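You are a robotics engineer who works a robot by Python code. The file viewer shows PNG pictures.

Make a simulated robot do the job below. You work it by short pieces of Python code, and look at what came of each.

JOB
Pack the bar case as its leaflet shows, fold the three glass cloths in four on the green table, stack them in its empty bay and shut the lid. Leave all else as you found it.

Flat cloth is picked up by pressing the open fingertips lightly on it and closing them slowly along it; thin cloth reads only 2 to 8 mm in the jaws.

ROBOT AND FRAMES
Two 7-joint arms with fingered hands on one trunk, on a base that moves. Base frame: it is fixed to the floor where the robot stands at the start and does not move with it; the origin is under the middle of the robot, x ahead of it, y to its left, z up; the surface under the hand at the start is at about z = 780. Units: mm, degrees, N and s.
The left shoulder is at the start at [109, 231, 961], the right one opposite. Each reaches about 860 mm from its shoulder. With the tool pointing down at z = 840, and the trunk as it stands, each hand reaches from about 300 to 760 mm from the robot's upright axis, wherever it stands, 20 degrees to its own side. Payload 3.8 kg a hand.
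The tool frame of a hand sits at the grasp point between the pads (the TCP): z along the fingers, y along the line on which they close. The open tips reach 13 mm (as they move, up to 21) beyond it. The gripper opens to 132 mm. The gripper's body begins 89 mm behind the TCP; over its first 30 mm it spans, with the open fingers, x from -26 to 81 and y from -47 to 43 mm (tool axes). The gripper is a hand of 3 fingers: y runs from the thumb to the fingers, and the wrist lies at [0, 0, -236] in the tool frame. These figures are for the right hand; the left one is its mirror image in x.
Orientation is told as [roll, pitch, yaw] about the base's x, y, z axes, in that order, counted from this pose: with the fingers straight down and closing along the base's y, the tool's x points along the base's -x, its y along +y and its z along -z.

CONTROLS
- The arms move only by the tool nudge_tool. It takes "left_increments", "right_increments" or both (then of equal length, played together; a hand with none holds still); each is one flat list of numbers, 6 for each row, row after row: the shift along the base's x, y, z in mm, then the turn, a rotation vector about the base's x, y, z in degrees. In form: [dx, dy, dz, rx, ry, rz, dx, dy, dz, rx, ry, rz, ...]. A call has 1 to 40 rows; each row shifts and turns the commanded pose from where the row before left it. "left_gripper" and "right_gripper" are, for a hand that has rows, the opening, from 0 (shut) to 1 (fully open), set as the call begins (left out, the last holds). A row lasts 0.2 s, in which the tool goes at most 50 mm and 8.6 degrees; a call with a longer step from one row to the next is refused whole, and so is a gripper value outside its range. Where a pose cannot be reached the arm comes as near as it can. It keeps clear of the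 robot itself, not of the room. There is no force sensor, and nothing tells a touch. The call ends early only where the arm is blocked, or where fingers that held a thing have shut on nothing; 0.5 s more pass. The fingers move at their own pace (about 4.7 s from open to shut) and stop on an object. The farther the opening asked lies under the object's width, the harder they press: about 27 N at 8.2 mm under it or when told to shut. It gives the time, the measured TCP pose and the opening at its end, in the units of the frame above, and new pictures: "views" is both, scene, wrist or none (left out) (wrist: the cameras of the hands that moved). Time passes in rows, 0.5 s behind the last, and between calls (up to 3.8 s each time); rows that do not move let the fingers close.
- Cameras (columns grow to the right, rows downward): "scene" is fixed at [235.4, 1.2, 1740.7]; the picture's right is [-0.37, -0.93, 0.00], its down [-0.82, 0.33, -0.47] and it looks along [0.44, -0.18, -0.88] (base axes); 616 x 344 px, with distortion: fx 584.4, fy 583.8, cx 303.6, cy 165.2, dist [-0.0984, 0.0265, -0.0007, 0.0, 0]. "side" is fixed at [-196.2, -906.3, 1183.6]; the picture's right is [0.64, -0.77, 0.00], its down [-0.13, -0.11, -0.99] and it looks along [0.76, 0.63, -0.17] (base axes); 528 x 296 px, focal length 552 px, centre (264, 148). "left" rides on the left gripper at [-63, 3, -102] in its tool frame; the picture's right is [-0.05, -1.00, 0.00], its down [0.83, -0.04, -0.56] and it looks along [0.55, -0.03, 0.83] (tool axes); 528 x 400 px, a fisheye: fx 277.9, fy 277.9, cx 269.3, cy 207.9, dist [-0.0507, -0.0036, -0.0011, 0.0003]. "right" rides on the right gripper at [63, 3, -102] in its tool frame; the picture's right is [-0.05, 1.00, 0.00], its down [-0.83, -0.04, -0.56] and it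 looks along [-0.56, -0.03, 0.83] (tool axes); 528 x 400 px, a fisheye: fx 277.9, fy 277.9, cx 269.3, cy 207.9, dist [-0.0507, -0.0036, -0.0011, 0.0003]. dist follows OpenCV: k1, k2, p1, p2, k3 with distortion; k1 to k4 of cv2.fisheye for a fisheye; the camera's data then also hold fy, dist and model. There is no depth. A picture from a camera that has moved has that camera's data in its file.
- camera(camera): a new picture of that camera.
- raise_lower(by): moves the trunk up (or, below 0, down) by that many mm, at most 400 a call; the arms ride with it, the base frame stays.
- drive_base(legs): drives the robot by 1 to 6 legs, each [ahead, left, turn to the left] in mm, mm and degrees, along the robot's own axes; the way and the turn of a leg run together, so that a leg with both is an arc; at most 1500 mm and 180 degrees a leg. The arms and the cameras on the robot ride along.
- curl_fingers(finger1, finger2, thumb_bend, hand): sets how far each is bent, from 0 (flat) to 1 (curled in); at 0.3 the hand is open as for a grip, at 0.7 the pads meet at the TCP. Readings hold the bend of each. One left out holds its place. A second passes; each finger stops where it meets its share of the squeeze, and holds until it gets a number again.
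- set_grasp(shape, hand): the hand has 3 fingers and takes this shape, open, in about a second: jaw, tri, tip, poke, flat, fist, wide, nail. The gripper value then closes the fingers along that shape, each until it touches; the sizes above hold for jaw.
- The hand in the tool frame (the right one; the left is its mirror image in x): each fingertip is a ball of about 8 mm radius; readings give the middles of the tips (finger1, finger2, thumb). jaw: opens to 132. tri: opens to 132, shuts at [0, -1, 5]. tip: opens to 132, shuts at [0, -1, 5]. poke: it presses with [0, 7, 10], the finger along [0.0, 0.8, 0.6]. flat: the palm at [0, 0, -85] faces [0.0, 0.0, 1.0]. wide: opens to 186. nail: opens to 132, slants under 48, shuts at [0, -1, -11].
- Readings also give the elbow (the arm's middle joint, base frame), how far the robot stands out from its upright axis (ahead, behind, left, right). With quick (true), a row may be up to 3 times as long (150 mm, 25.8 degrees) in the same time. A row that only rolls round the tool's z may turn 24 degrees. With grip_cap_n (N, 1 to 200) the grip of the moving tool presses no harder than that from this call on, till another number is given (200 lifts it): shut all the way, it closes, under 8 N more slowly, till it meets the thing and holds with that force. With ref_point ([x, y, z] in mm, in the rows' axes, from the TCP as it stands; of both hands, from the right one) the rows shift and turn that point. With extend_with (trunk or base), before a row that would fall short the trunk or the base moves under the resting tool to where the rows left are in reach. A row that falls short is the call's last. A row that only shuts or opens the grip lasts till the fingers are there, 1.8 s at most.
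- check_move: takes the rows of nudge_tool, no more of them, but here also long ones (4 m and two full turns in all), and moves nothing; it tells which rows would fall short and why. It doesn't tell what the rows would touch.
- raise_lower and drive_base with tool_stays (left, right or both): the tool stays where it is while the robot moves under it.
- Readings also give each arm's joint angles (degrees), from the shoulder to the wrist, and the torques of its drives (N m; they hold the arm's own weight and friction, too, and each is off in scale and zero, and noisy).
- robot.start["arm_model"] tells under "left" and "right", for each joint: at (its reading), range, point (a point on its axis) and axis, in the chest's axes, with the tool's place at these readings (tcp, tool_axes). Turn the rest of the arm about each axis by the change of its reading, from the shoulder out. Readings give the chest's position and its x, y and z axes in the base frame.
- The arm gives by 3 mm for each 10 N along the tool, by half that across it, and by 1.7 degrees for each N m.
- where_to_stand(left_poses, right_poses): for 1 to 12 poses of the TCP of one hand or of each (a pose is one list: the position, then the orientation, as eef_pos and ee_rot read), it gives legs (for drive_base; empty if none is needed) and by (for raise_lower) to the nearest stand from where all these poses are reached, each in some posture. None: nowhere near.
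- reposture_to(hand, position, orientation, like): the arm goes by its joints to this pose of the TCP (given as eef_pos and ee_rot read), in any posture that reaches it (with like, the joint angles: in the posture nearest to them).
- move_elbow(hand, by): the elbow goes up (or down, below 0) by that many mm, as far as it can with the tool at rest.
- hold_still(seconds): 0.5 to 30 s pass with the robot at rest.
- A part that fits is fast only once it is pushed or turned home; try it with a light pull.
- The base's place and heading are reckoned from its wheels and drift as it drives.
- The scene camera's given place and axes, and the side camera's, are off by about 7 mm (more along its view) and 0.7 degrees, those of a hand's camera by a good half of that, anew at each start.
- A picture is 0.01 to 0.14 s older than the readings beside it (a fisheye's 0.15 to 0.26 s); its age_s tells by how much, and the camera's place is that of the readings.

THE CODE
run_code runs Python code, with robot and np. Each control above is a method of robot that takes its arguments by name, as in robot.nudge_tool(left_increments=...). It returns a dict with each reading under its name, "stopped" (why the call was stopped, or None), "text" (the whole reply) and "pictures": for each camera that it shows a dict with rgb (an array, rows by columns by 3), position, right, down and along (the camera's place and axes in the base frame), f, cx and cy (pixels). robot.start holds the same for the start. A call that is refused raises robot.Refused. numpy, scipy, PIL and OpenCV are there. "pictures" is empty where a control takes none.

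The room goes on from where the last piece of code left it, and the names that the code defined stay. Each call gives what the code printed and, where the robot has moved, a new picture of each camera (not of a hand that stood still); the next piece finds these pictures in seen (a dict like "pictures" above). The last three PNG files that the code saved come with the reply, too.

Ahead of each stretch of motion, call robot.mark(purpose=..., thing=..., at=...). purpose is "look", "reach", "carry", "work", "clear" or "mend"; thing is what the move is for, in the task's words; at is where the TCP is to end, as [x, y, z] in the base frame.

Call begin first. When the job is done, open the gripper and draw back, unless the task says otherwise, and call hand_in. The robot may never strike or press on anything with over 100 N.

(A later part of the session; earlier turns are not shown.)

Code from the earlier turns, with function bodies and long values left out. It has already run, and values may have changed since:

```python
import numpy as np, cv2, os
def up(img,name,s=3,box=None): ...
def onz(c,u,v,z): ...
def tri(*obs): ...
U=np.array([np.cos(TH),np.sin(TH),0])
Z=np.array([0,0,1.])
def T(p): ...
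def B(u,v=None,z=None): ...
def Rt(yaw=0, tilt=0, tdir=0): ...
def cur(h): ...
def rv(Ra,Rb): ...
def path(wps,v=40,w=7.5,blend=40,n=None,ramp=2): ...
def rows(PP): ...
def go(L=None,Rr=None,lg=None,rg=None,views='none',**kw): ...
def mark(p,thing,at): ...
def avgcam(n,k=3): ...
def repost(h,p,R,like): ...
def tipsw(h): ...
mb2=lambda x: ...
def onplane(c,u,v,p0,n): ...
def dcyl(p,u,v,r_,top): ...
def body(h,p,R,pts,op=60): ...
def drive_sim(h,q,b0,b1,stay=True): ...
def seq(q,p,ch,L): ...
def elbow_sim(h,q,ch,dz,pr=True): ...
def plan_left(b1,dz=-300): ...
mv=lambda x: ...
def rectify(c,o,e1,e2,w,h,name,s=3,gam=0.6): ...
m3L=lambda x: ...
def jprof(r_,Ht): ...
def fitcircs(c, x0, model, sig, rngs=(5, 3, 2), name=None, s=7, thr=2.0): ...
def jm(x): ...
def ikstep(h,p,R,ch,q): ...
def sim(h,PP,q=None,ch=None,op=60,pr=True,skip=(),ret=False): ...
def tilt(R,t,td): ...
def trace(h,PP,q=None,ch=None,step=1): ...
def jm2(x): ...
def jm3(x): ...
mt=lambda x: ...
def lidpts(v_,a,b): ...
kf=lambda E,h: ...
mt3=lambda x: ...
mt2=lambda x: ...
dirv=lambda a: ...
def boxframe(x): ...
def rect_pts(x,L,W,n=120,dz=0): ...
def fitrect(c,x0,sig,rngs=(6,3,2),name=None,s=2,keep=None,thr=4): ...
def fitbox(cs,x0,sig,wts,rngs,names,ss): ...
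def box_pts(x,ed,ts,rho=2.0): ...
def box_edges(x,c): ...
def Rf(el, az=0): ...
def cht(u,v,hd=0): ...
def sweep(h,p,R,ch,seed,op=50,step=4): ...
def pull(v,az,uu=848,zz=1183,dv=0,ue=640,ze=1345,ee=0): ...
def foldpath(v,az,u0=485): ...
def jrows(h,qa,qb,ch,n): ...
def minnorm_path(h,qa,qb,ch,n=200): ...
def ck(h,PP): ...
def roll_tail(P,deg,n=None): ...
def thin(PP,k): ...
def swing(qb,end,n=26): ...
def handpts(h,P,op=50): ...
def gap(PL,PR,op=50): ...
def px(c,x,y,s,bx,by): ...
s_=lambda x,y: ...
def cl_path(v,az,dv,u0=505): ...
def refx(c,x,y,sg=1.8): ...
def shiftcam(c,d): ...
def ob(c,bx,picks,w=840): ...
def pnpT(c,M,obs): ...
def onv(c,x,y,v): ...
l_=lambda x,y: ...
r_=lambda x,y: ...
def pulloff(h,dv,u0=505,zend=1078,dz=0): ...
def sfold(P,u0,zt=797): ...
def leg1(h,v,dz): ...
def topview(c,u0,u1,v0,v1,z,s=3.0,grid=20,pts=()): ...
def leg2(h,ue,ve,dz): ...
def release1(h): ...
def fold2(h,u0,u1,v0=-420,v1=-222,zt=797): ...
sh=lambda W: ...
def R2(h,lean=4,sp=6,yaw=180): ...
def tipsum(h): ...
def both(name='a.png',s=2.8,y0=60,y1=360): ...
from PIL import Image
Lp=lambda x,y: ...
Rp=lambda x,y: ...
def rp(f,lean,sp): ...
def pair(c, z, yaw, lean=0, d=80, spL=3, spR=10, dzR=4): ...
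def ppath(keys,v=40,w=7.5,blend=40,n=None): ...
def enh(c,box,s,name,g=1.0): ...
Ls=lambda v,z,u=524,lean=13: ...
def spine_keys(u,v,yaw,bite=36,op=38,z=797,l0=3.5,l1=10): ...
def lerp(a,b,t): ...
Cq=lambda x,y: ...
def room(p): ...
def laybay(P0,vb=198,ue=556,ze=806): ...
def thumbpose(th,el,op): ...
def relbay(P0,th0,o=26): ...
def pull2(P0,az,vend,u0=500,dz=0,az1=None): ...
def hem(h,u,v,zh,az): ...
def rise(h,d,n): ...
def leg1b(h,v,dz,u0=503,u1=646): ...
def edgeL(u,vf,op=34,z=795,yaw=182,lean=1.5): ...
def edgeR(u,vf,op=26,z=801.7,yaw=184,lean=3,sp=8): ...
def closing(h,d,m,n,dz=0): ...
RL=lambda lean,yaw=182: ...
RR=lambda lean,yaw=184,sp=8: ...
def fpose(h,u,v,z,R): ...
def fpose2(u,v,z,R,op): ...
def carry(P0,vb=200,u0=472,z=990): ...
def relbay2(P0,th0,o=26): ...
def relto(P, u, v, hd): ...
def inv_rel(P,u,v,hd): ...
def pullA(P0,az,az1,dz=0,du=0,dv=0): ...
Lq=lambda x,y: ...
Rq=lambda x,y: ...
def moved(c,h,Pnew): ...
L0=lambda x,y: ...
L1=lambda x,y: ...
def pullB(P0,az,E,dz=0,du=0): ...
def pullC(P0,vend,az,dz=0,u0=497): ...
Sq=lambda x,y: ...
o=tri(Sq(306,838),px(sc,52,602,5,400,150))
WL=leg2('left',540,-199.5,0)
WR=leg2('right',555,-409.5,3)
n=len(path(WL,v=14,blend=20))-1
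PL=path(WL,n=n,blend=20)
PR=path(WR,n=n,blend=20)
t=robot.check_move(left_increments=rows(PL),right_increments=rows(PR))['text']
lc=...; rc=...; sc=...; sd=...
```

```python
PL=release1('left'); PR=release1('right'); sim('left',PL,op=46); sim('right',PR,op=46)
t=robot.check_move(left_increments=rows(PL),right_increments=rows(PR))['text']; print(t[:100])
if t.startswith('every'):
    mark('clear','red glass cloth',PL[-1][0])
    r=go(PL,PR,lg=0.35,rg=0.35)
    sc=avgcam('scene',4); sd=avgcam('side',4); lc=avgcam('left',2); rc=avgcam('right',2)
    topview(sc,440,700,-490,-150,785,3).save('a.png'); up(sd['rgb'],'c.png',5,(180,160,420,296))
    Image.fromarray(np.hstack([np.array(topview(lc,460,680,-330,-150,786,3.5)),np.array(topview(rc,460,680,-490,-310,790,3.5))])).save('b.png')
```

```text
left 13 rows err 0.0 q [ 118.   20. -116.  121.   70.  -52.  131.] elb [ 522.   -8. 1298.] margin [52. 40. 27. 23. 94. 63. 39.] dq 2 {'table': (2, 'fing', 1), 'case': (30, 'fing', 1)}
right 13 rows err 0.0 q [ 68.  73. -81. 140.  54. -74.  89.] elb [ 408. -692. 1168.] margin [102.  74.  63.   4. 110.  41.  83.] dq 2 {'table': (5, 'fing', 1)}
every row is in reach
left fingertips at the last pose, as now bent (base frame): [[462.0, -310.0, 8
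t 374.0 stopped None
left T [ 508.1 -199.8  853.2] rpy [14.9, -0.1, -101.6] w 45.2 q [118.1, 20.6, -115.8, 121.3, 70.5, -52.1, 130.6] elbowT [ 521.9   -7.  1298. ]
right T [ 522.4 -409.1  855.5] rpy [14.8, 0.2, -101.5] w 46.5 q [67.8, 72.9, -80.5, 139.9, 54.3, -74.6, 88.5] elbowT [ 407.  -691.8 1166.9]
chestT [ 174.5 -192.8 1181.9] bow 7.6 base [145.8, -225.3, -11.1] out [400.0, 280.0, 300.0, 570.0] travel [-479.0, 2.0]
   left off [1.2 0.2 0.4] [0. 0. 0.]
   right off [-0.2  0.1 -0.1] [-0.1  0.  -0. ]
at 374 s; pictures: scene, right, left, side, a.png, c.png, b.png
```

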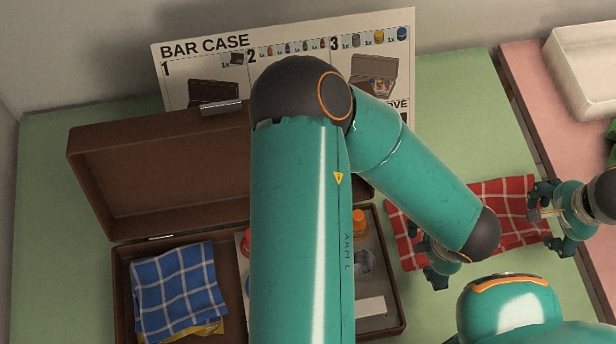

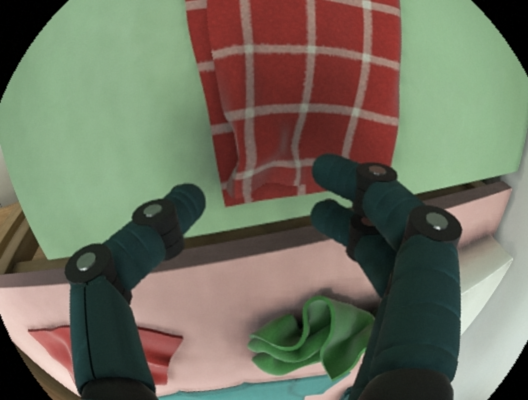

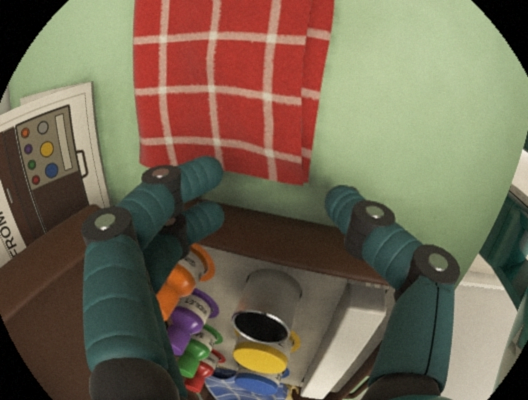

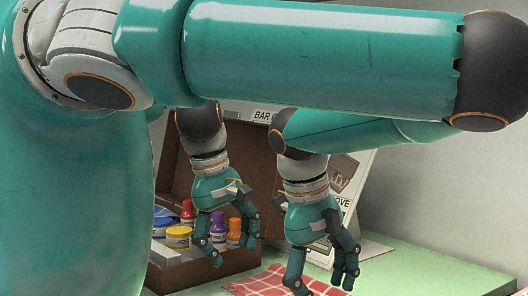

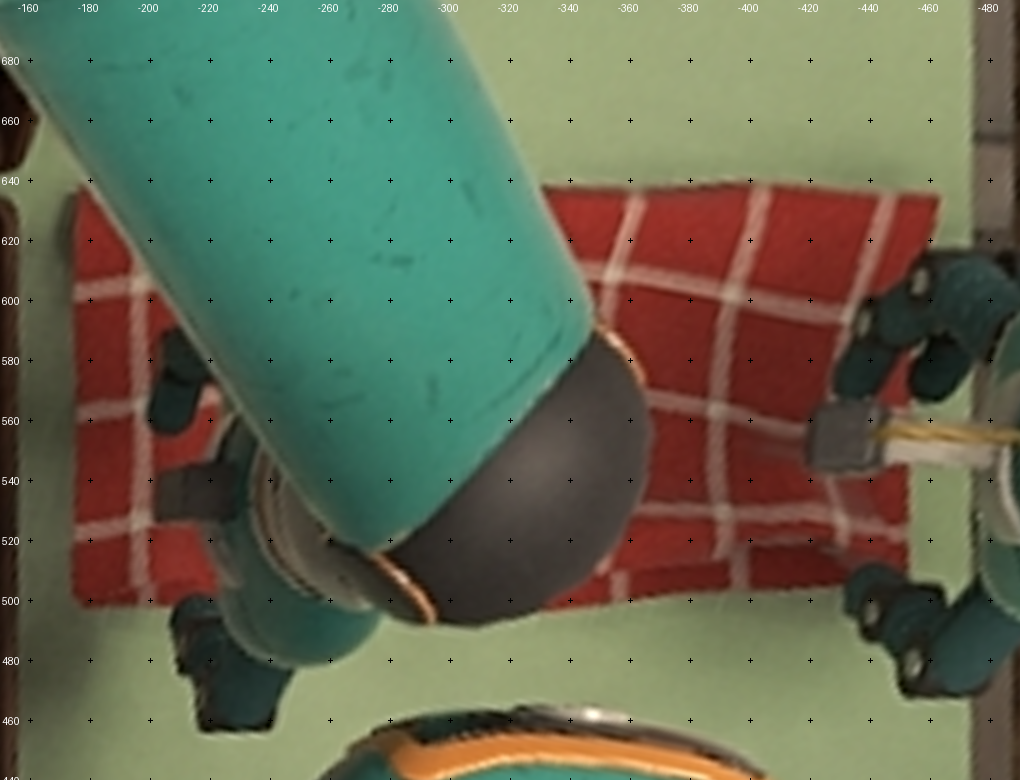

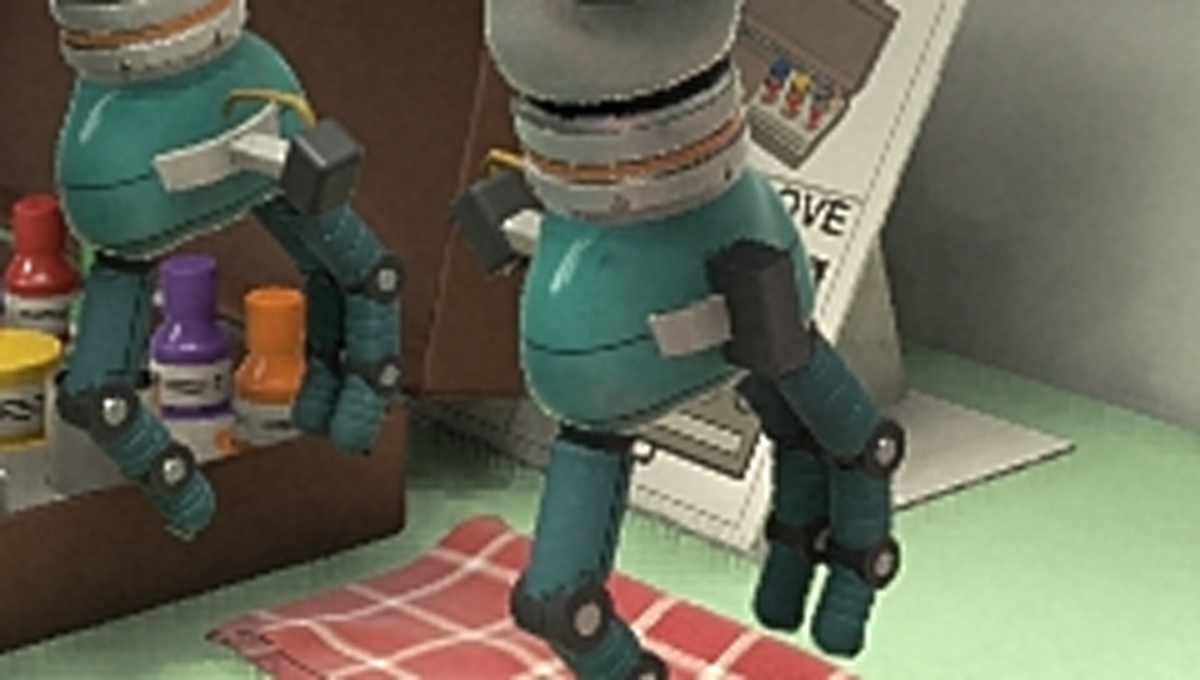

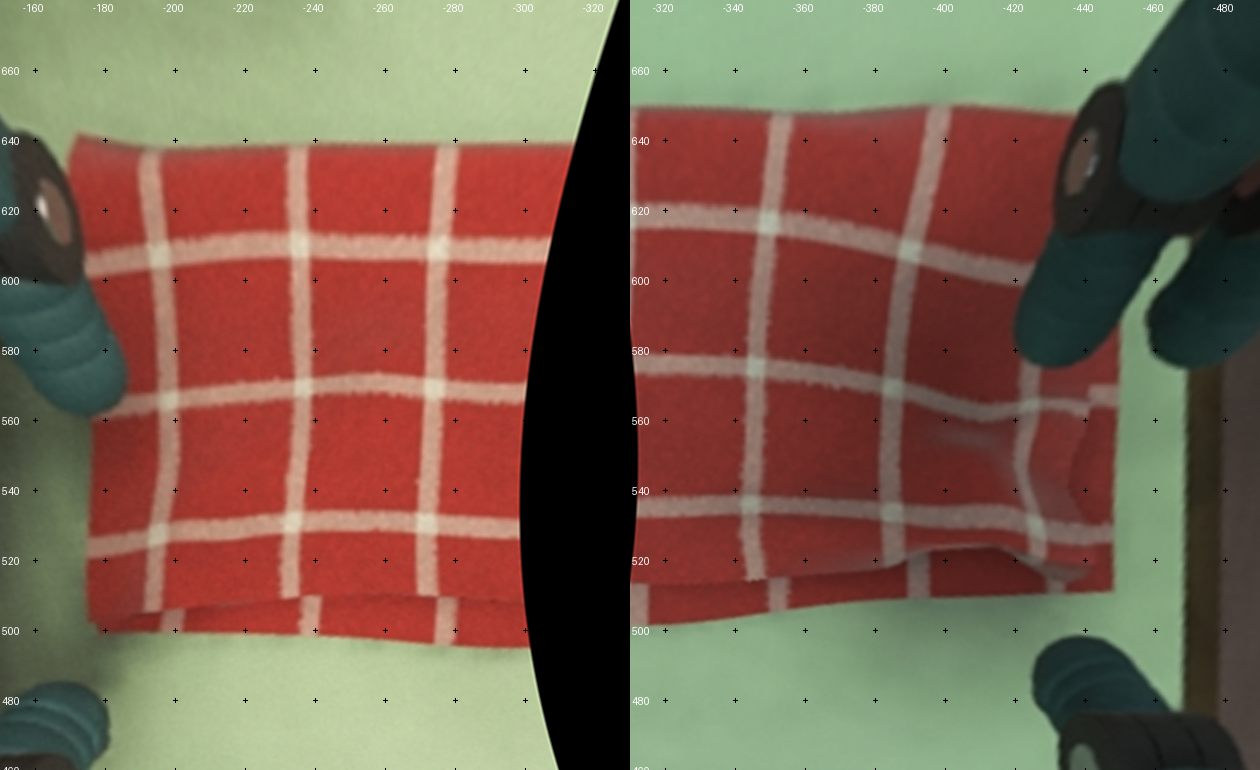

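```python
sc=avgcam('scene'); sd=avgcam('side'); lc=avgcam('left'); rc=avgcam('right')
up(sc['rgb'],'s.png',2.5); up(sd['rgb'],'d.png',2.5)
Image.fromarray(cv2.resize(np.hstack([lc['rgb'],rc['rgb']]),None,fx=1.6,fy=1.6,interpolation=cv2.INTER_CUBIC)).save('a.png')
```

```text
at 374 s; pictures: s.png, d.png, a.png
```

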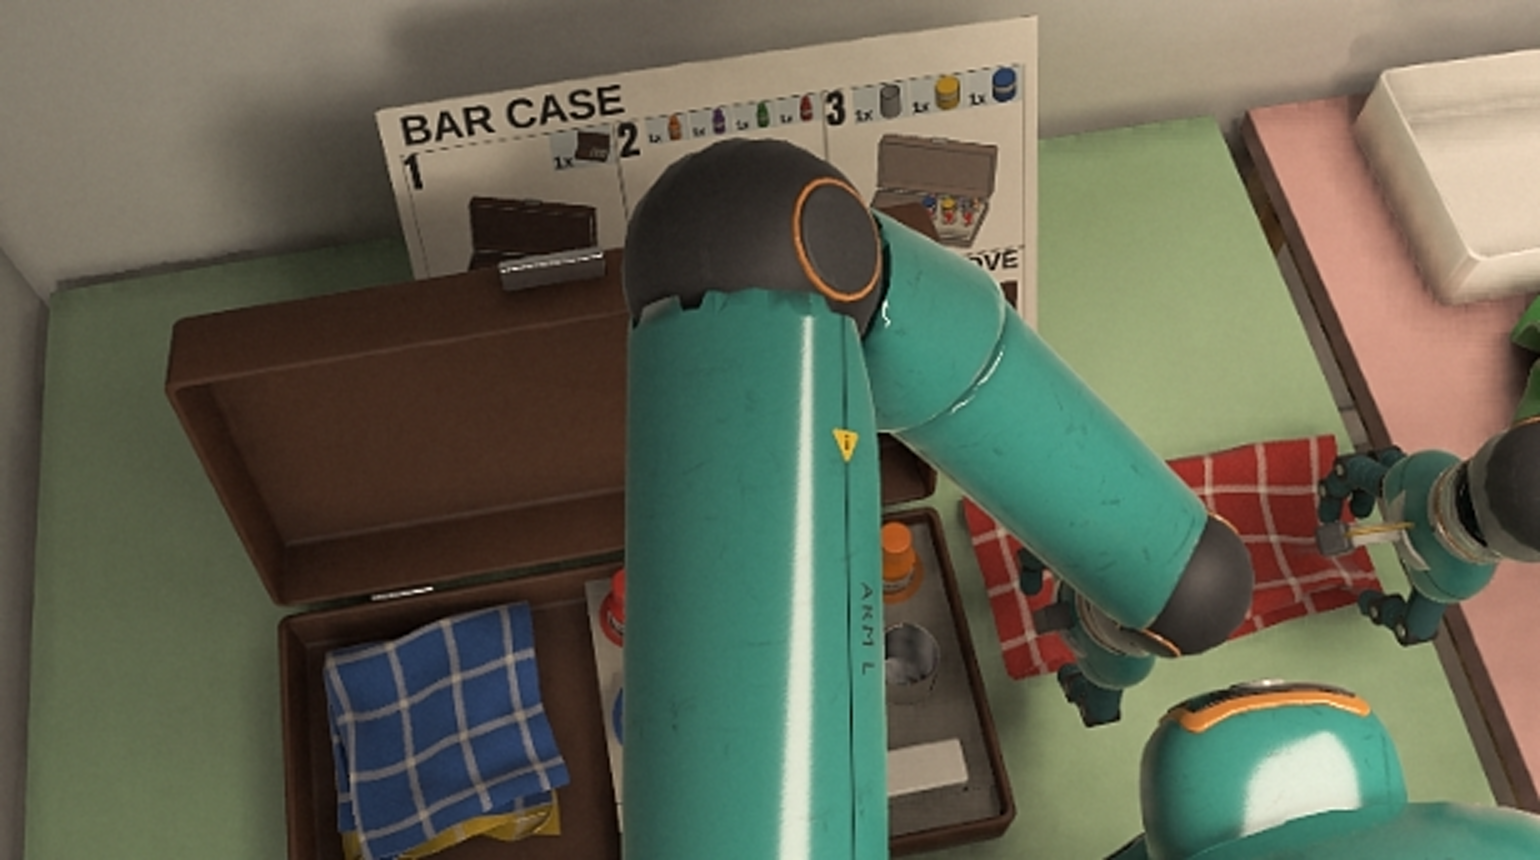

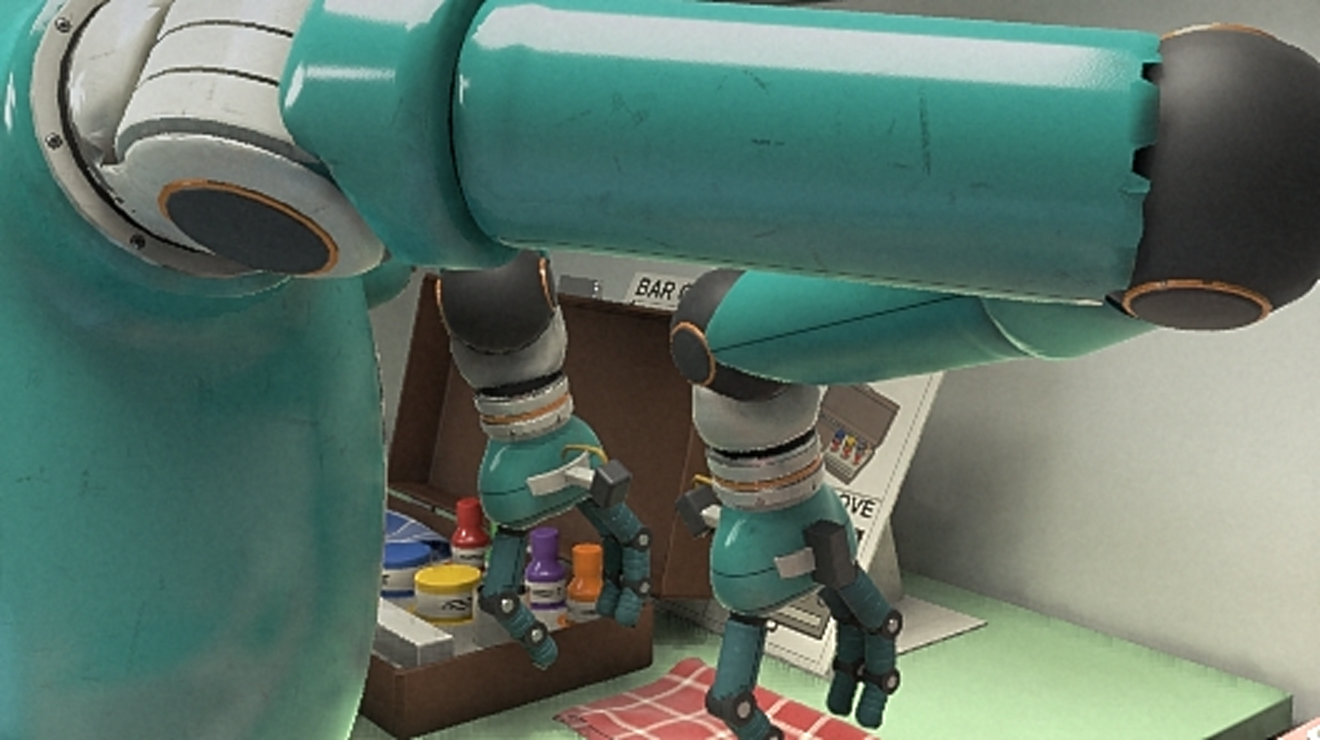

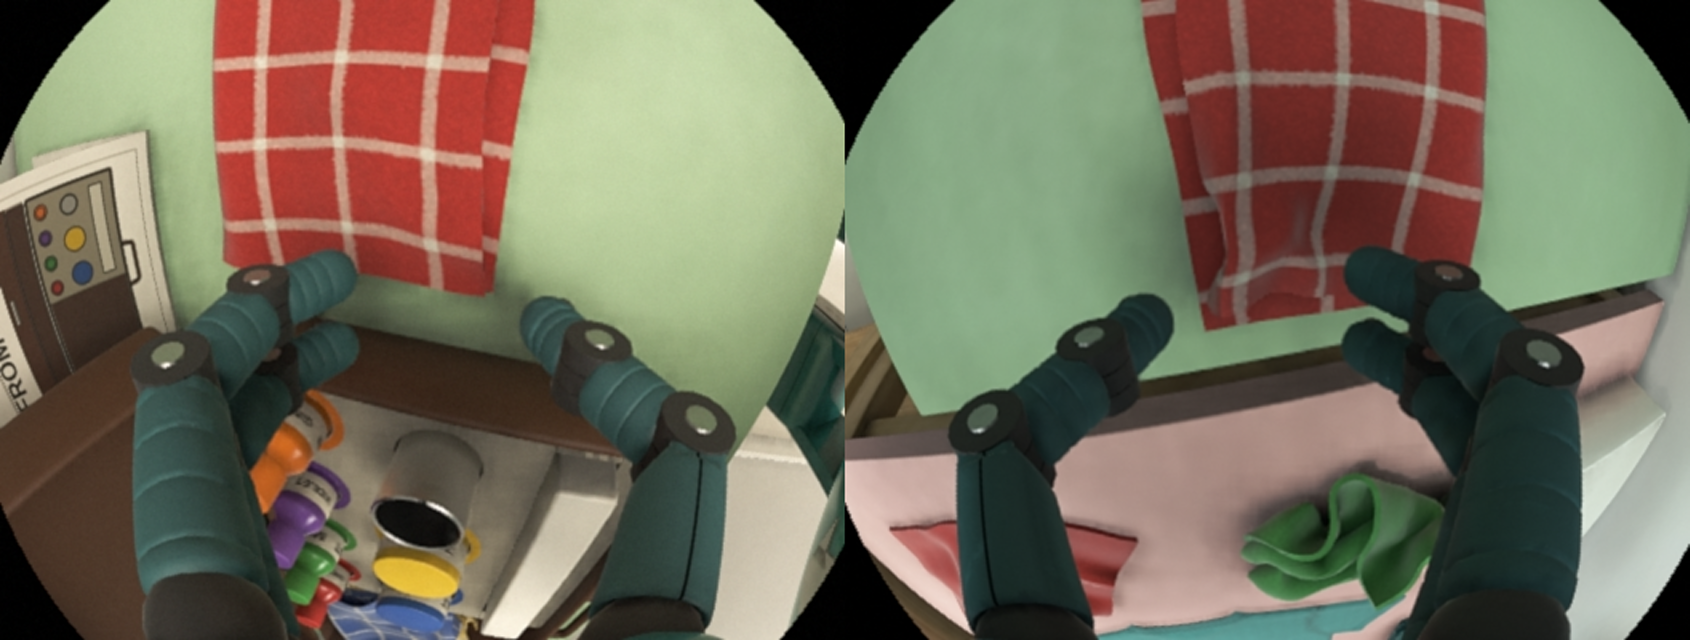

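```python
topview(rc,470,680,-490,-290,786+4,s=4.5).save('a.png')
topview(lc,470,680,-350,-150,784,s=4.5).save('b.png')
up(rc['rgb'],'c.png',5,(190,80,420,230))
```

```text
at 374 s; pictures: a.png, b.png, c.png
```

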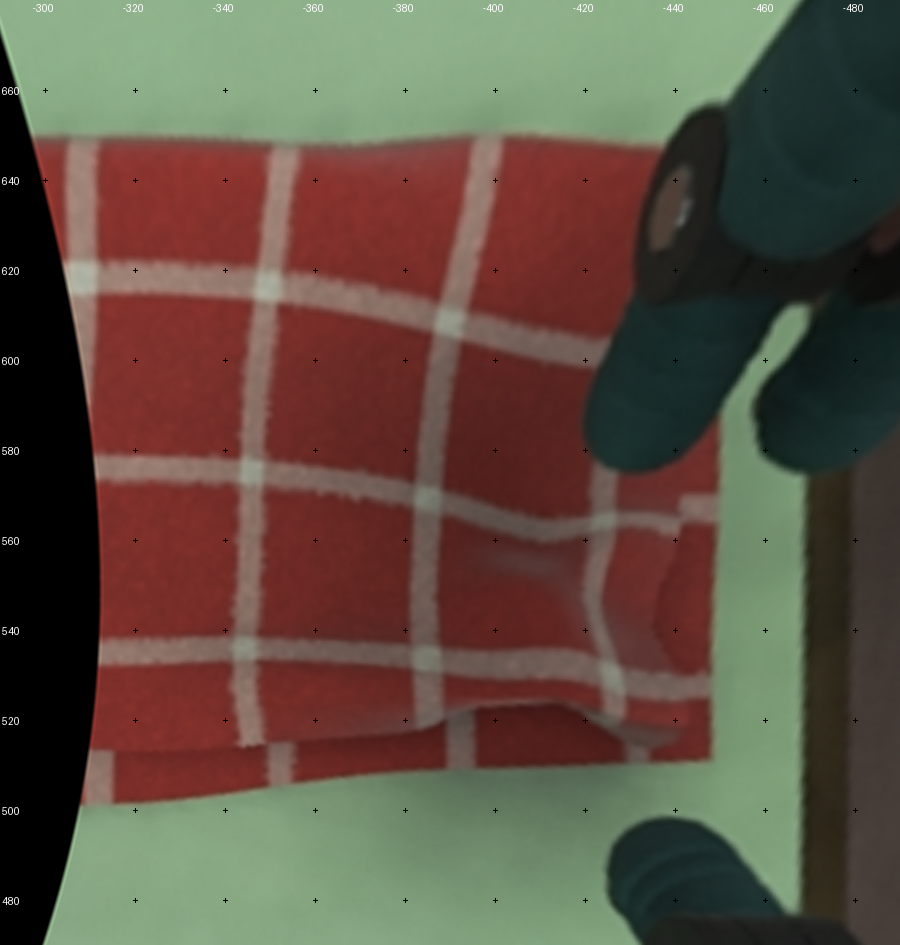

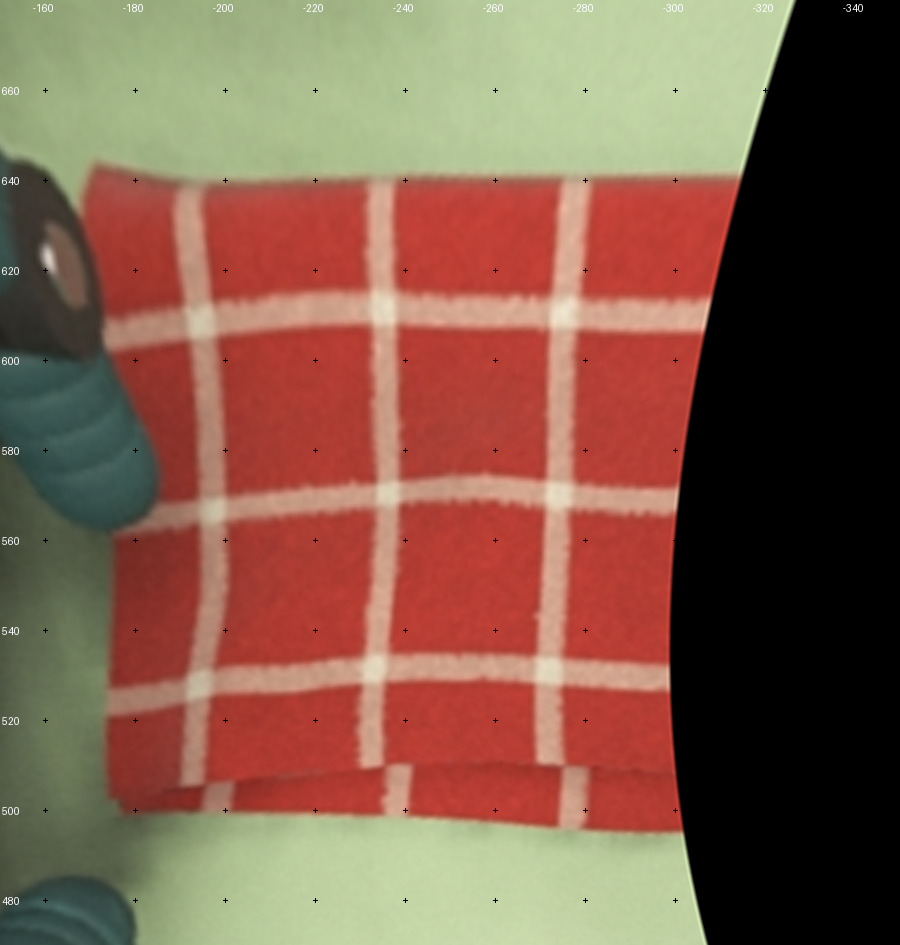

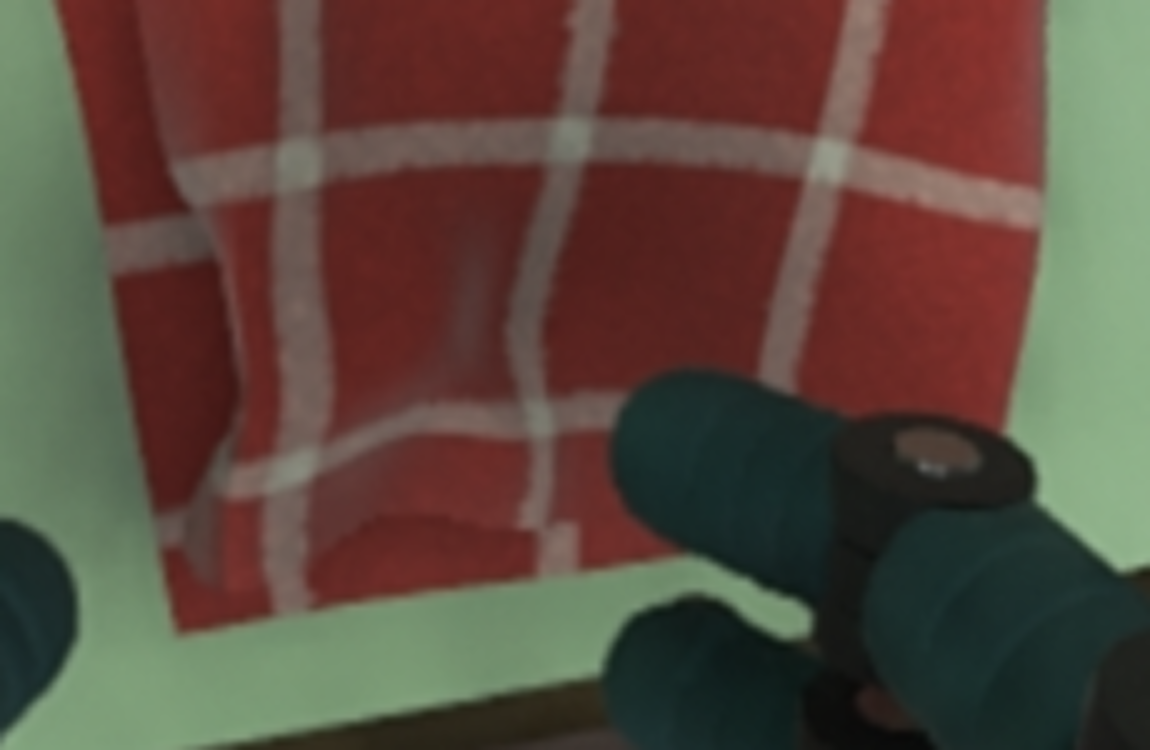

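```python
aL=edgeL(533,-449); aR=edgeR(625,-462)
WR=[cur('right'),(B(595,-430,875),Rt(232,10,0)),(aR[0]+Z*50+U*8,aR[1]),(aR[0]+Z*22,aR[1])]
WL=[cur('left'),(B(508,-235,875),Rt(232,6,0)),(B(518,-370,865),R2('left',2,0,186)),(aL[0]+Z*35,aL[1]),(aL[0]+Z*20,aL[1])]
PR=path(WR,n=14); PL=path(WL,n=16)
print(gap(PL,PR,40))
qL=sim('left',PL,op=40); qR=sim('right',PR,op=40)
print(ck('left',PL)); print(ck('right',PR))
print(T(aL[0]),T(aR[0]))
for P in (PL,PR): print(np.round([np.degrees(np.linalg.norm(rv(a[1],b[1]))) for a,b in zip(P[:-1],P[1:])],1), np.round([np.linalg.norm(a[0]-b[0]) for a,b in zip(P[:-1],P[1:])]))
```

```text
[ 45  47  55  74  97 103  97  80  65  55  45  48  61  62  41  23  23]
left 16 rows err 0.0 q [ 104.  -15. -101.   50.  106.  -67.   -6.] elb [ 465. -161. 1165.] margin [49.  8. 31. 23. 57. 47. 45.] dq 13 {'table': (20, 'fing', 16)}
right 14 rows err 0.0 q [ 68.  61. -71.  95.  88. -80. 134.] elb [ 448. -650. 1134.] margin [100.  74.  67.   5.  75.  33.  38.] dq 4 {'table': (26, 'fing', 14)}
left hand would fall short: row 13, 14, 15, 16 (row 13: the arm would meet the other arm; short by 24.0 mm and 6.0 degrees; the last pose is in reach with the trunk moved by -150.0 mm; with extend_with the robot looks for a place from which the rows are in reach)
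every row is in reach
[ 532.1 -423.5  795. ] [ 623.5 -440.6  801.7]
[2.3 4.6 7.  7.  7.  7.  7.  7.  7.  7.  7.  7.  7.  4.3 1.4 0.1] [ 2.  5.  7.  7.  8. 10. 13. 16. 20. 20. 20. 21. 27. 37. 25. 12.]
[2.6 5.1 7.7 7.7 7.7 7.7 7.7 7.7 7.7 7.7 7.7 7.7 4.6 0. ] [ 5. 10. 16. 15. 13. 11.  9.  8.  7.  7.  7.  8. 13. 14.]
at 374 s; pictures: scene, side
```

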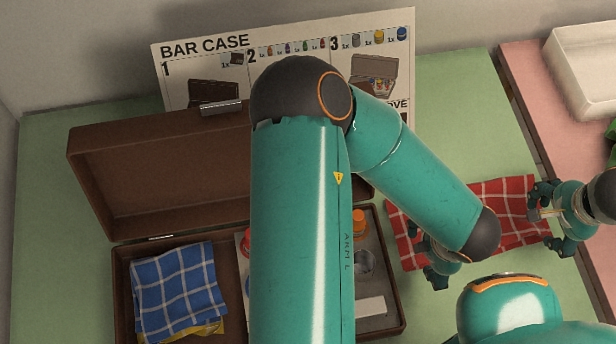

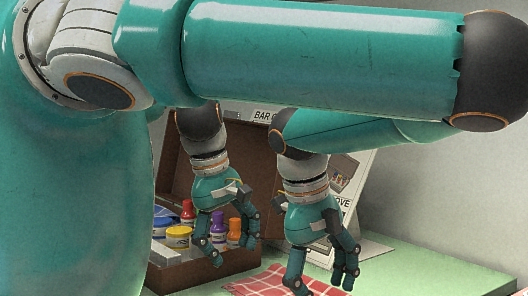

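```python
def ck2(PL,PR):
    n=max(len(PL),len(PR)); a=list(PL)+[PL[-1]]*(n-len(PL)); b=list(PR)+[PR[-1]]*(n-len(PR))
    return robot.check_move(left_increments=rows(a),right_increments=rows(b))['text'][:700]
print(ck2(PL+[aL],PR+[PR[-1]]*2+[aR]))
print(gap([aL],[aR],34))
```

```text
every row is in reach
left fingertips at the last pose, as now bent (base frame): [[420.0, -549.0, 788.0], [444.0, -553.0, 789.0], [442.0, -489.0, 791.0]]
right fingertips at the last pose, as now bent (base frame): [[531.0, -588.0, 794.0], [508.0, -585.0, 797.0], [528.0, -524.0, 800.0]]
[23]
at 374 s; pictures: scene, side
```

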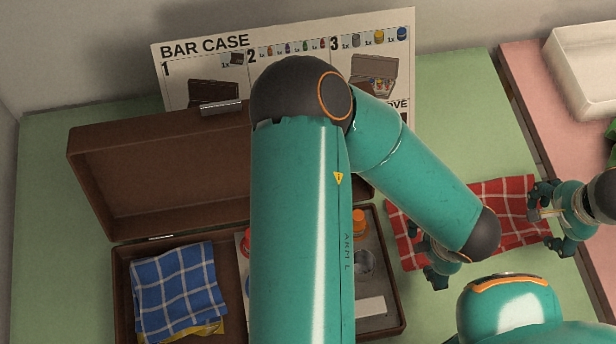

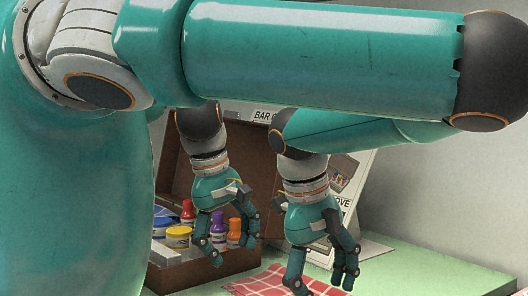

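```python
mark('reach','red glass cloth, right edge',aL[0])
r=go(PL,PR,lg=0.26,rg=0.2)
lc=avgcam('left'); rc=avgcam('right')
def tipsT(h): return [T(t) for t in tipsw(h)]
print(np.round(tipsT('left'),1)); print(np.round(tipsT('right'),1))
topview(lc,470,660,-490,-330,784,s=5,pts=[t[:2] for t in tipsT('left')]).save('a.png')
topview(rc,490,680,-490,-330,788,s=5,pts=[t[:2] for t in tipsT('right')]).save('b.png')
both('c.png')
```

```text
t 377.7 stopped None
left T [ 531.4 -422.9  814.5] rpy [-1.6, 0.2, 170.3] w 34.0 q [104.9, -14.9, -101.9, 50.4, 107.3, -66.7, -5.9] elbowT [ 465.6 -162.4 1168.1]
right T [ 624.6 -440.6  824.2] rpy [-2.9, -8.2, 173.1] w 26.4 q [68.5, 60.6, -72.5, 94.9, 88.4, -79.5, 133.2] elbowT [ 450.3 -648.3 1136.1]
chestT [ 174.4 -192.8 1182. ] bow 7.6 base [145.8, -225.3, -11.1] out [540.0, 280.0, 320.0, 530.0] travel [-479.0, 2.0]
   left off [-0.7  0.7 -0.5] [ 0.1 -0.2 -0.2]
   right off [ 1.1 -0.1  0.5] [-0.1  0.2  0.2]
[[ 520.2 -448.   807.5]
 [ 543.3 -446.8  808.8]
 [ 530.5 -397.1  811.6]]
[[ 636.7 -459.8  816.7]
 [ 613.7 -461.9  819.8]
 [ 622.2 -418.1  821.6]]
at 378 s; pictures: scene, right, left, side, a.png, b.png, c.png
```

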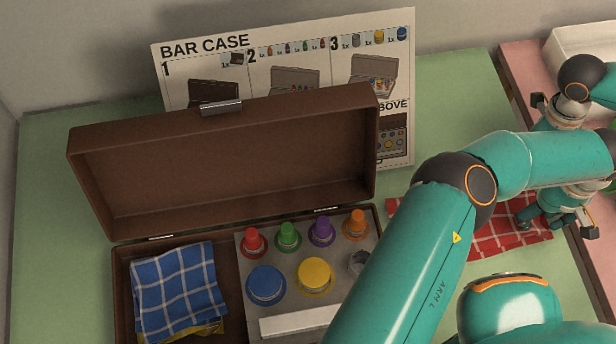

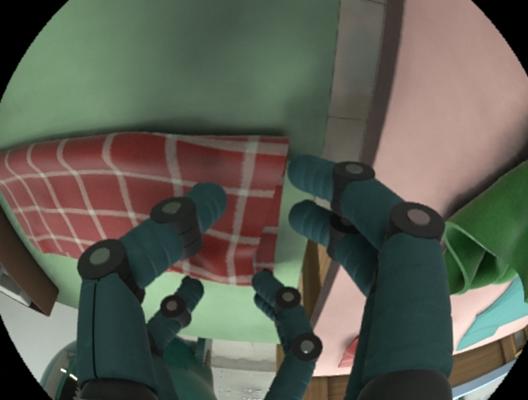

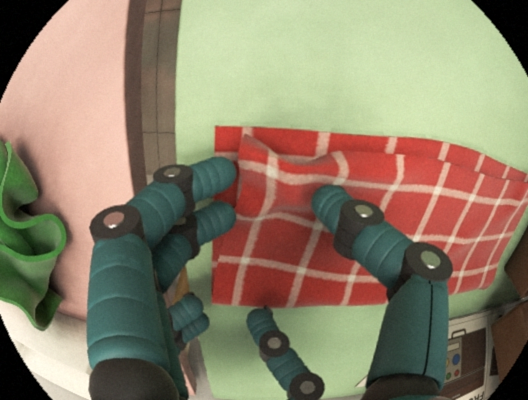

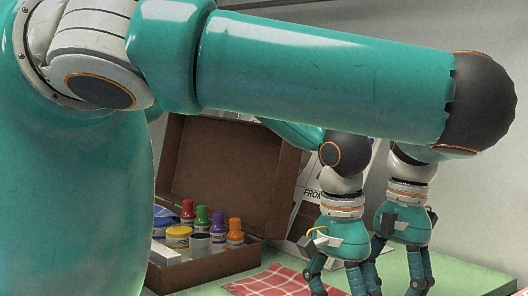

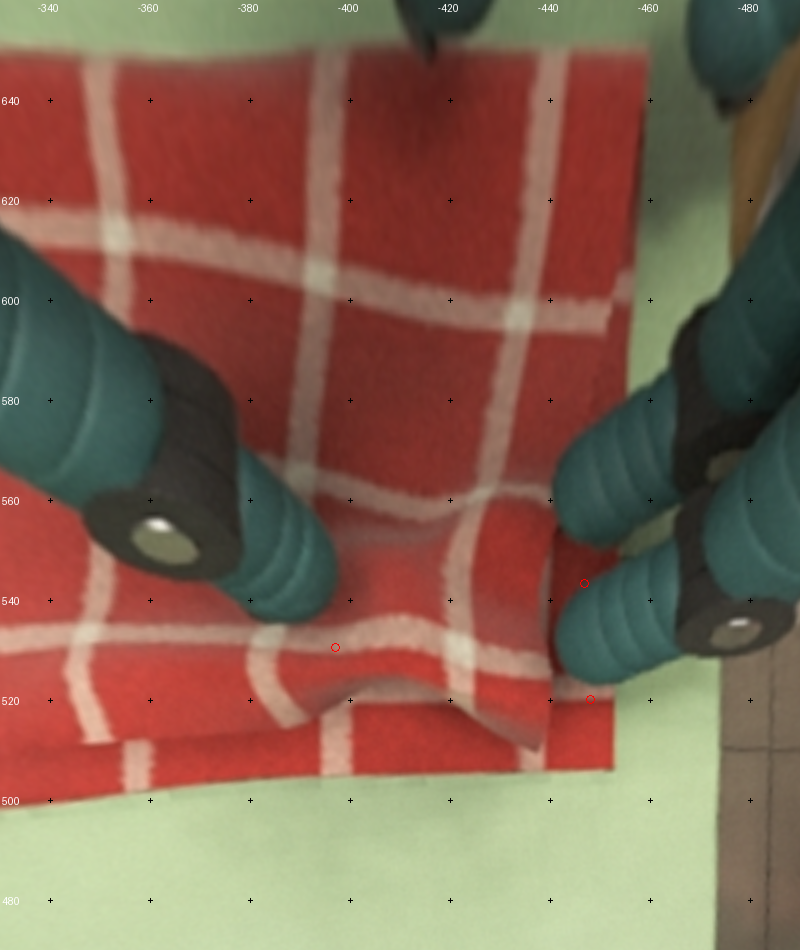

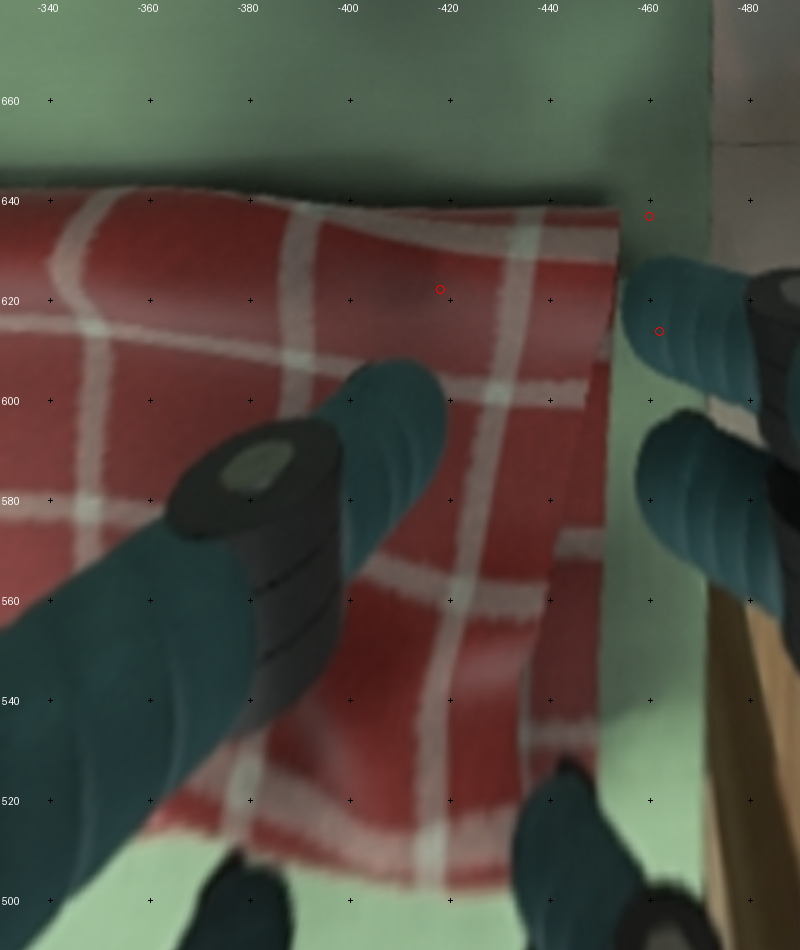

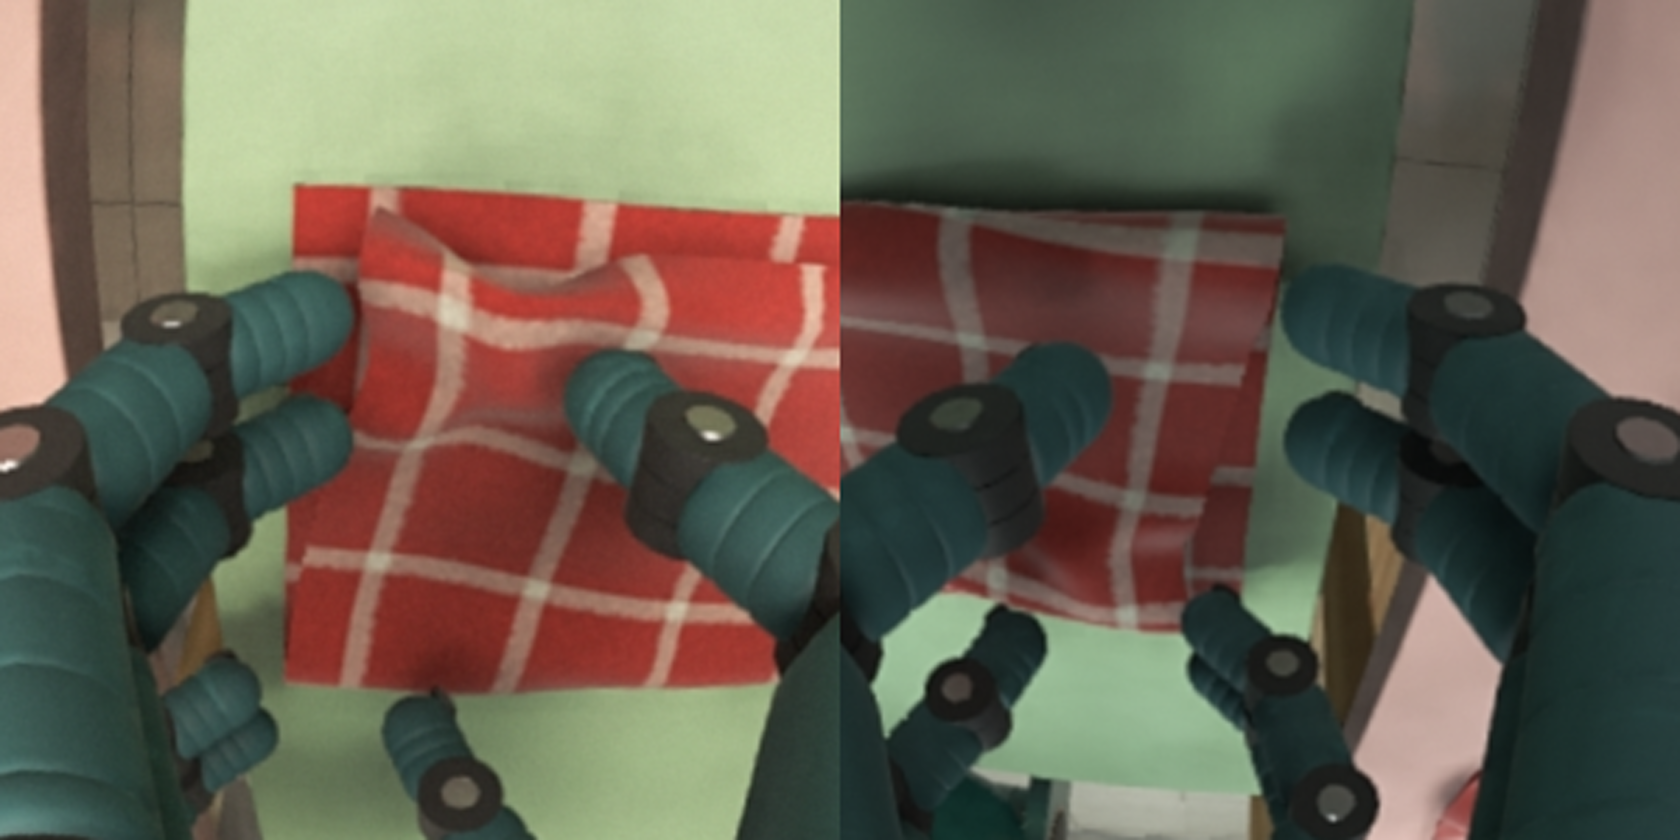

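```python
aL=edgeL(532.5,-449.5); aR=edgeR(622.5,-463)
mark('reach','red glass cloth, right edge',aL[0])
PL,PR=path([cur('left'),aL],n=3),path([cur('right'),aR],n=3)
r=go(PL,PR)
print(np.round(tipsT('left'),1)); print(np.round(tipsT('right'),1))
lc=avgcam('left'); rc=avgcam('right'); both('c.png')
```

```text
t 378.6 stopped None
left T [ 532.1 -424.5  795.1] rpy [-1.2, 0.1, 170.7] w 33.7 q [102.0, -16.7, -102.9, 47.0, 106.1, -65.8, -7.0] elbowT [ 460.  -164.6 1151.1]
right T [ 621.2 -441.2  801.9] rpy [-2.8, -7.8, 173.0] w 26.4 q [66.4, 59.7, -73.2, 94.4, 86.1, -77.3, 133.4] elbowT [ 448.2 -647.5 1125.1]
chestT [ 174.4 -192.8 1182. ] bow 7.6 base [145.9, -225.3, -11.1] out [530.0, 280.0, 320.0, 530.0] travel [-479.0, 2.0]
   left off [ 0.5 -0.5  0.1] [-0.3 -0.   0.2]
   right off [0.2 0.3 0.2] [-0.2 -0.2  0.1]
[[ 521.  -449.7  789.5]
 [ 544.3 -448.5  789.5]
 [ 531.  -398.8  792. ]]
[[ 633.4 -460.4  794.5]
 [ 610.3 -462.4  797.5]
 [ 618.9 -418.7  799.3]]
at 379 s; pictures: scene, right, left, side, c.png
```

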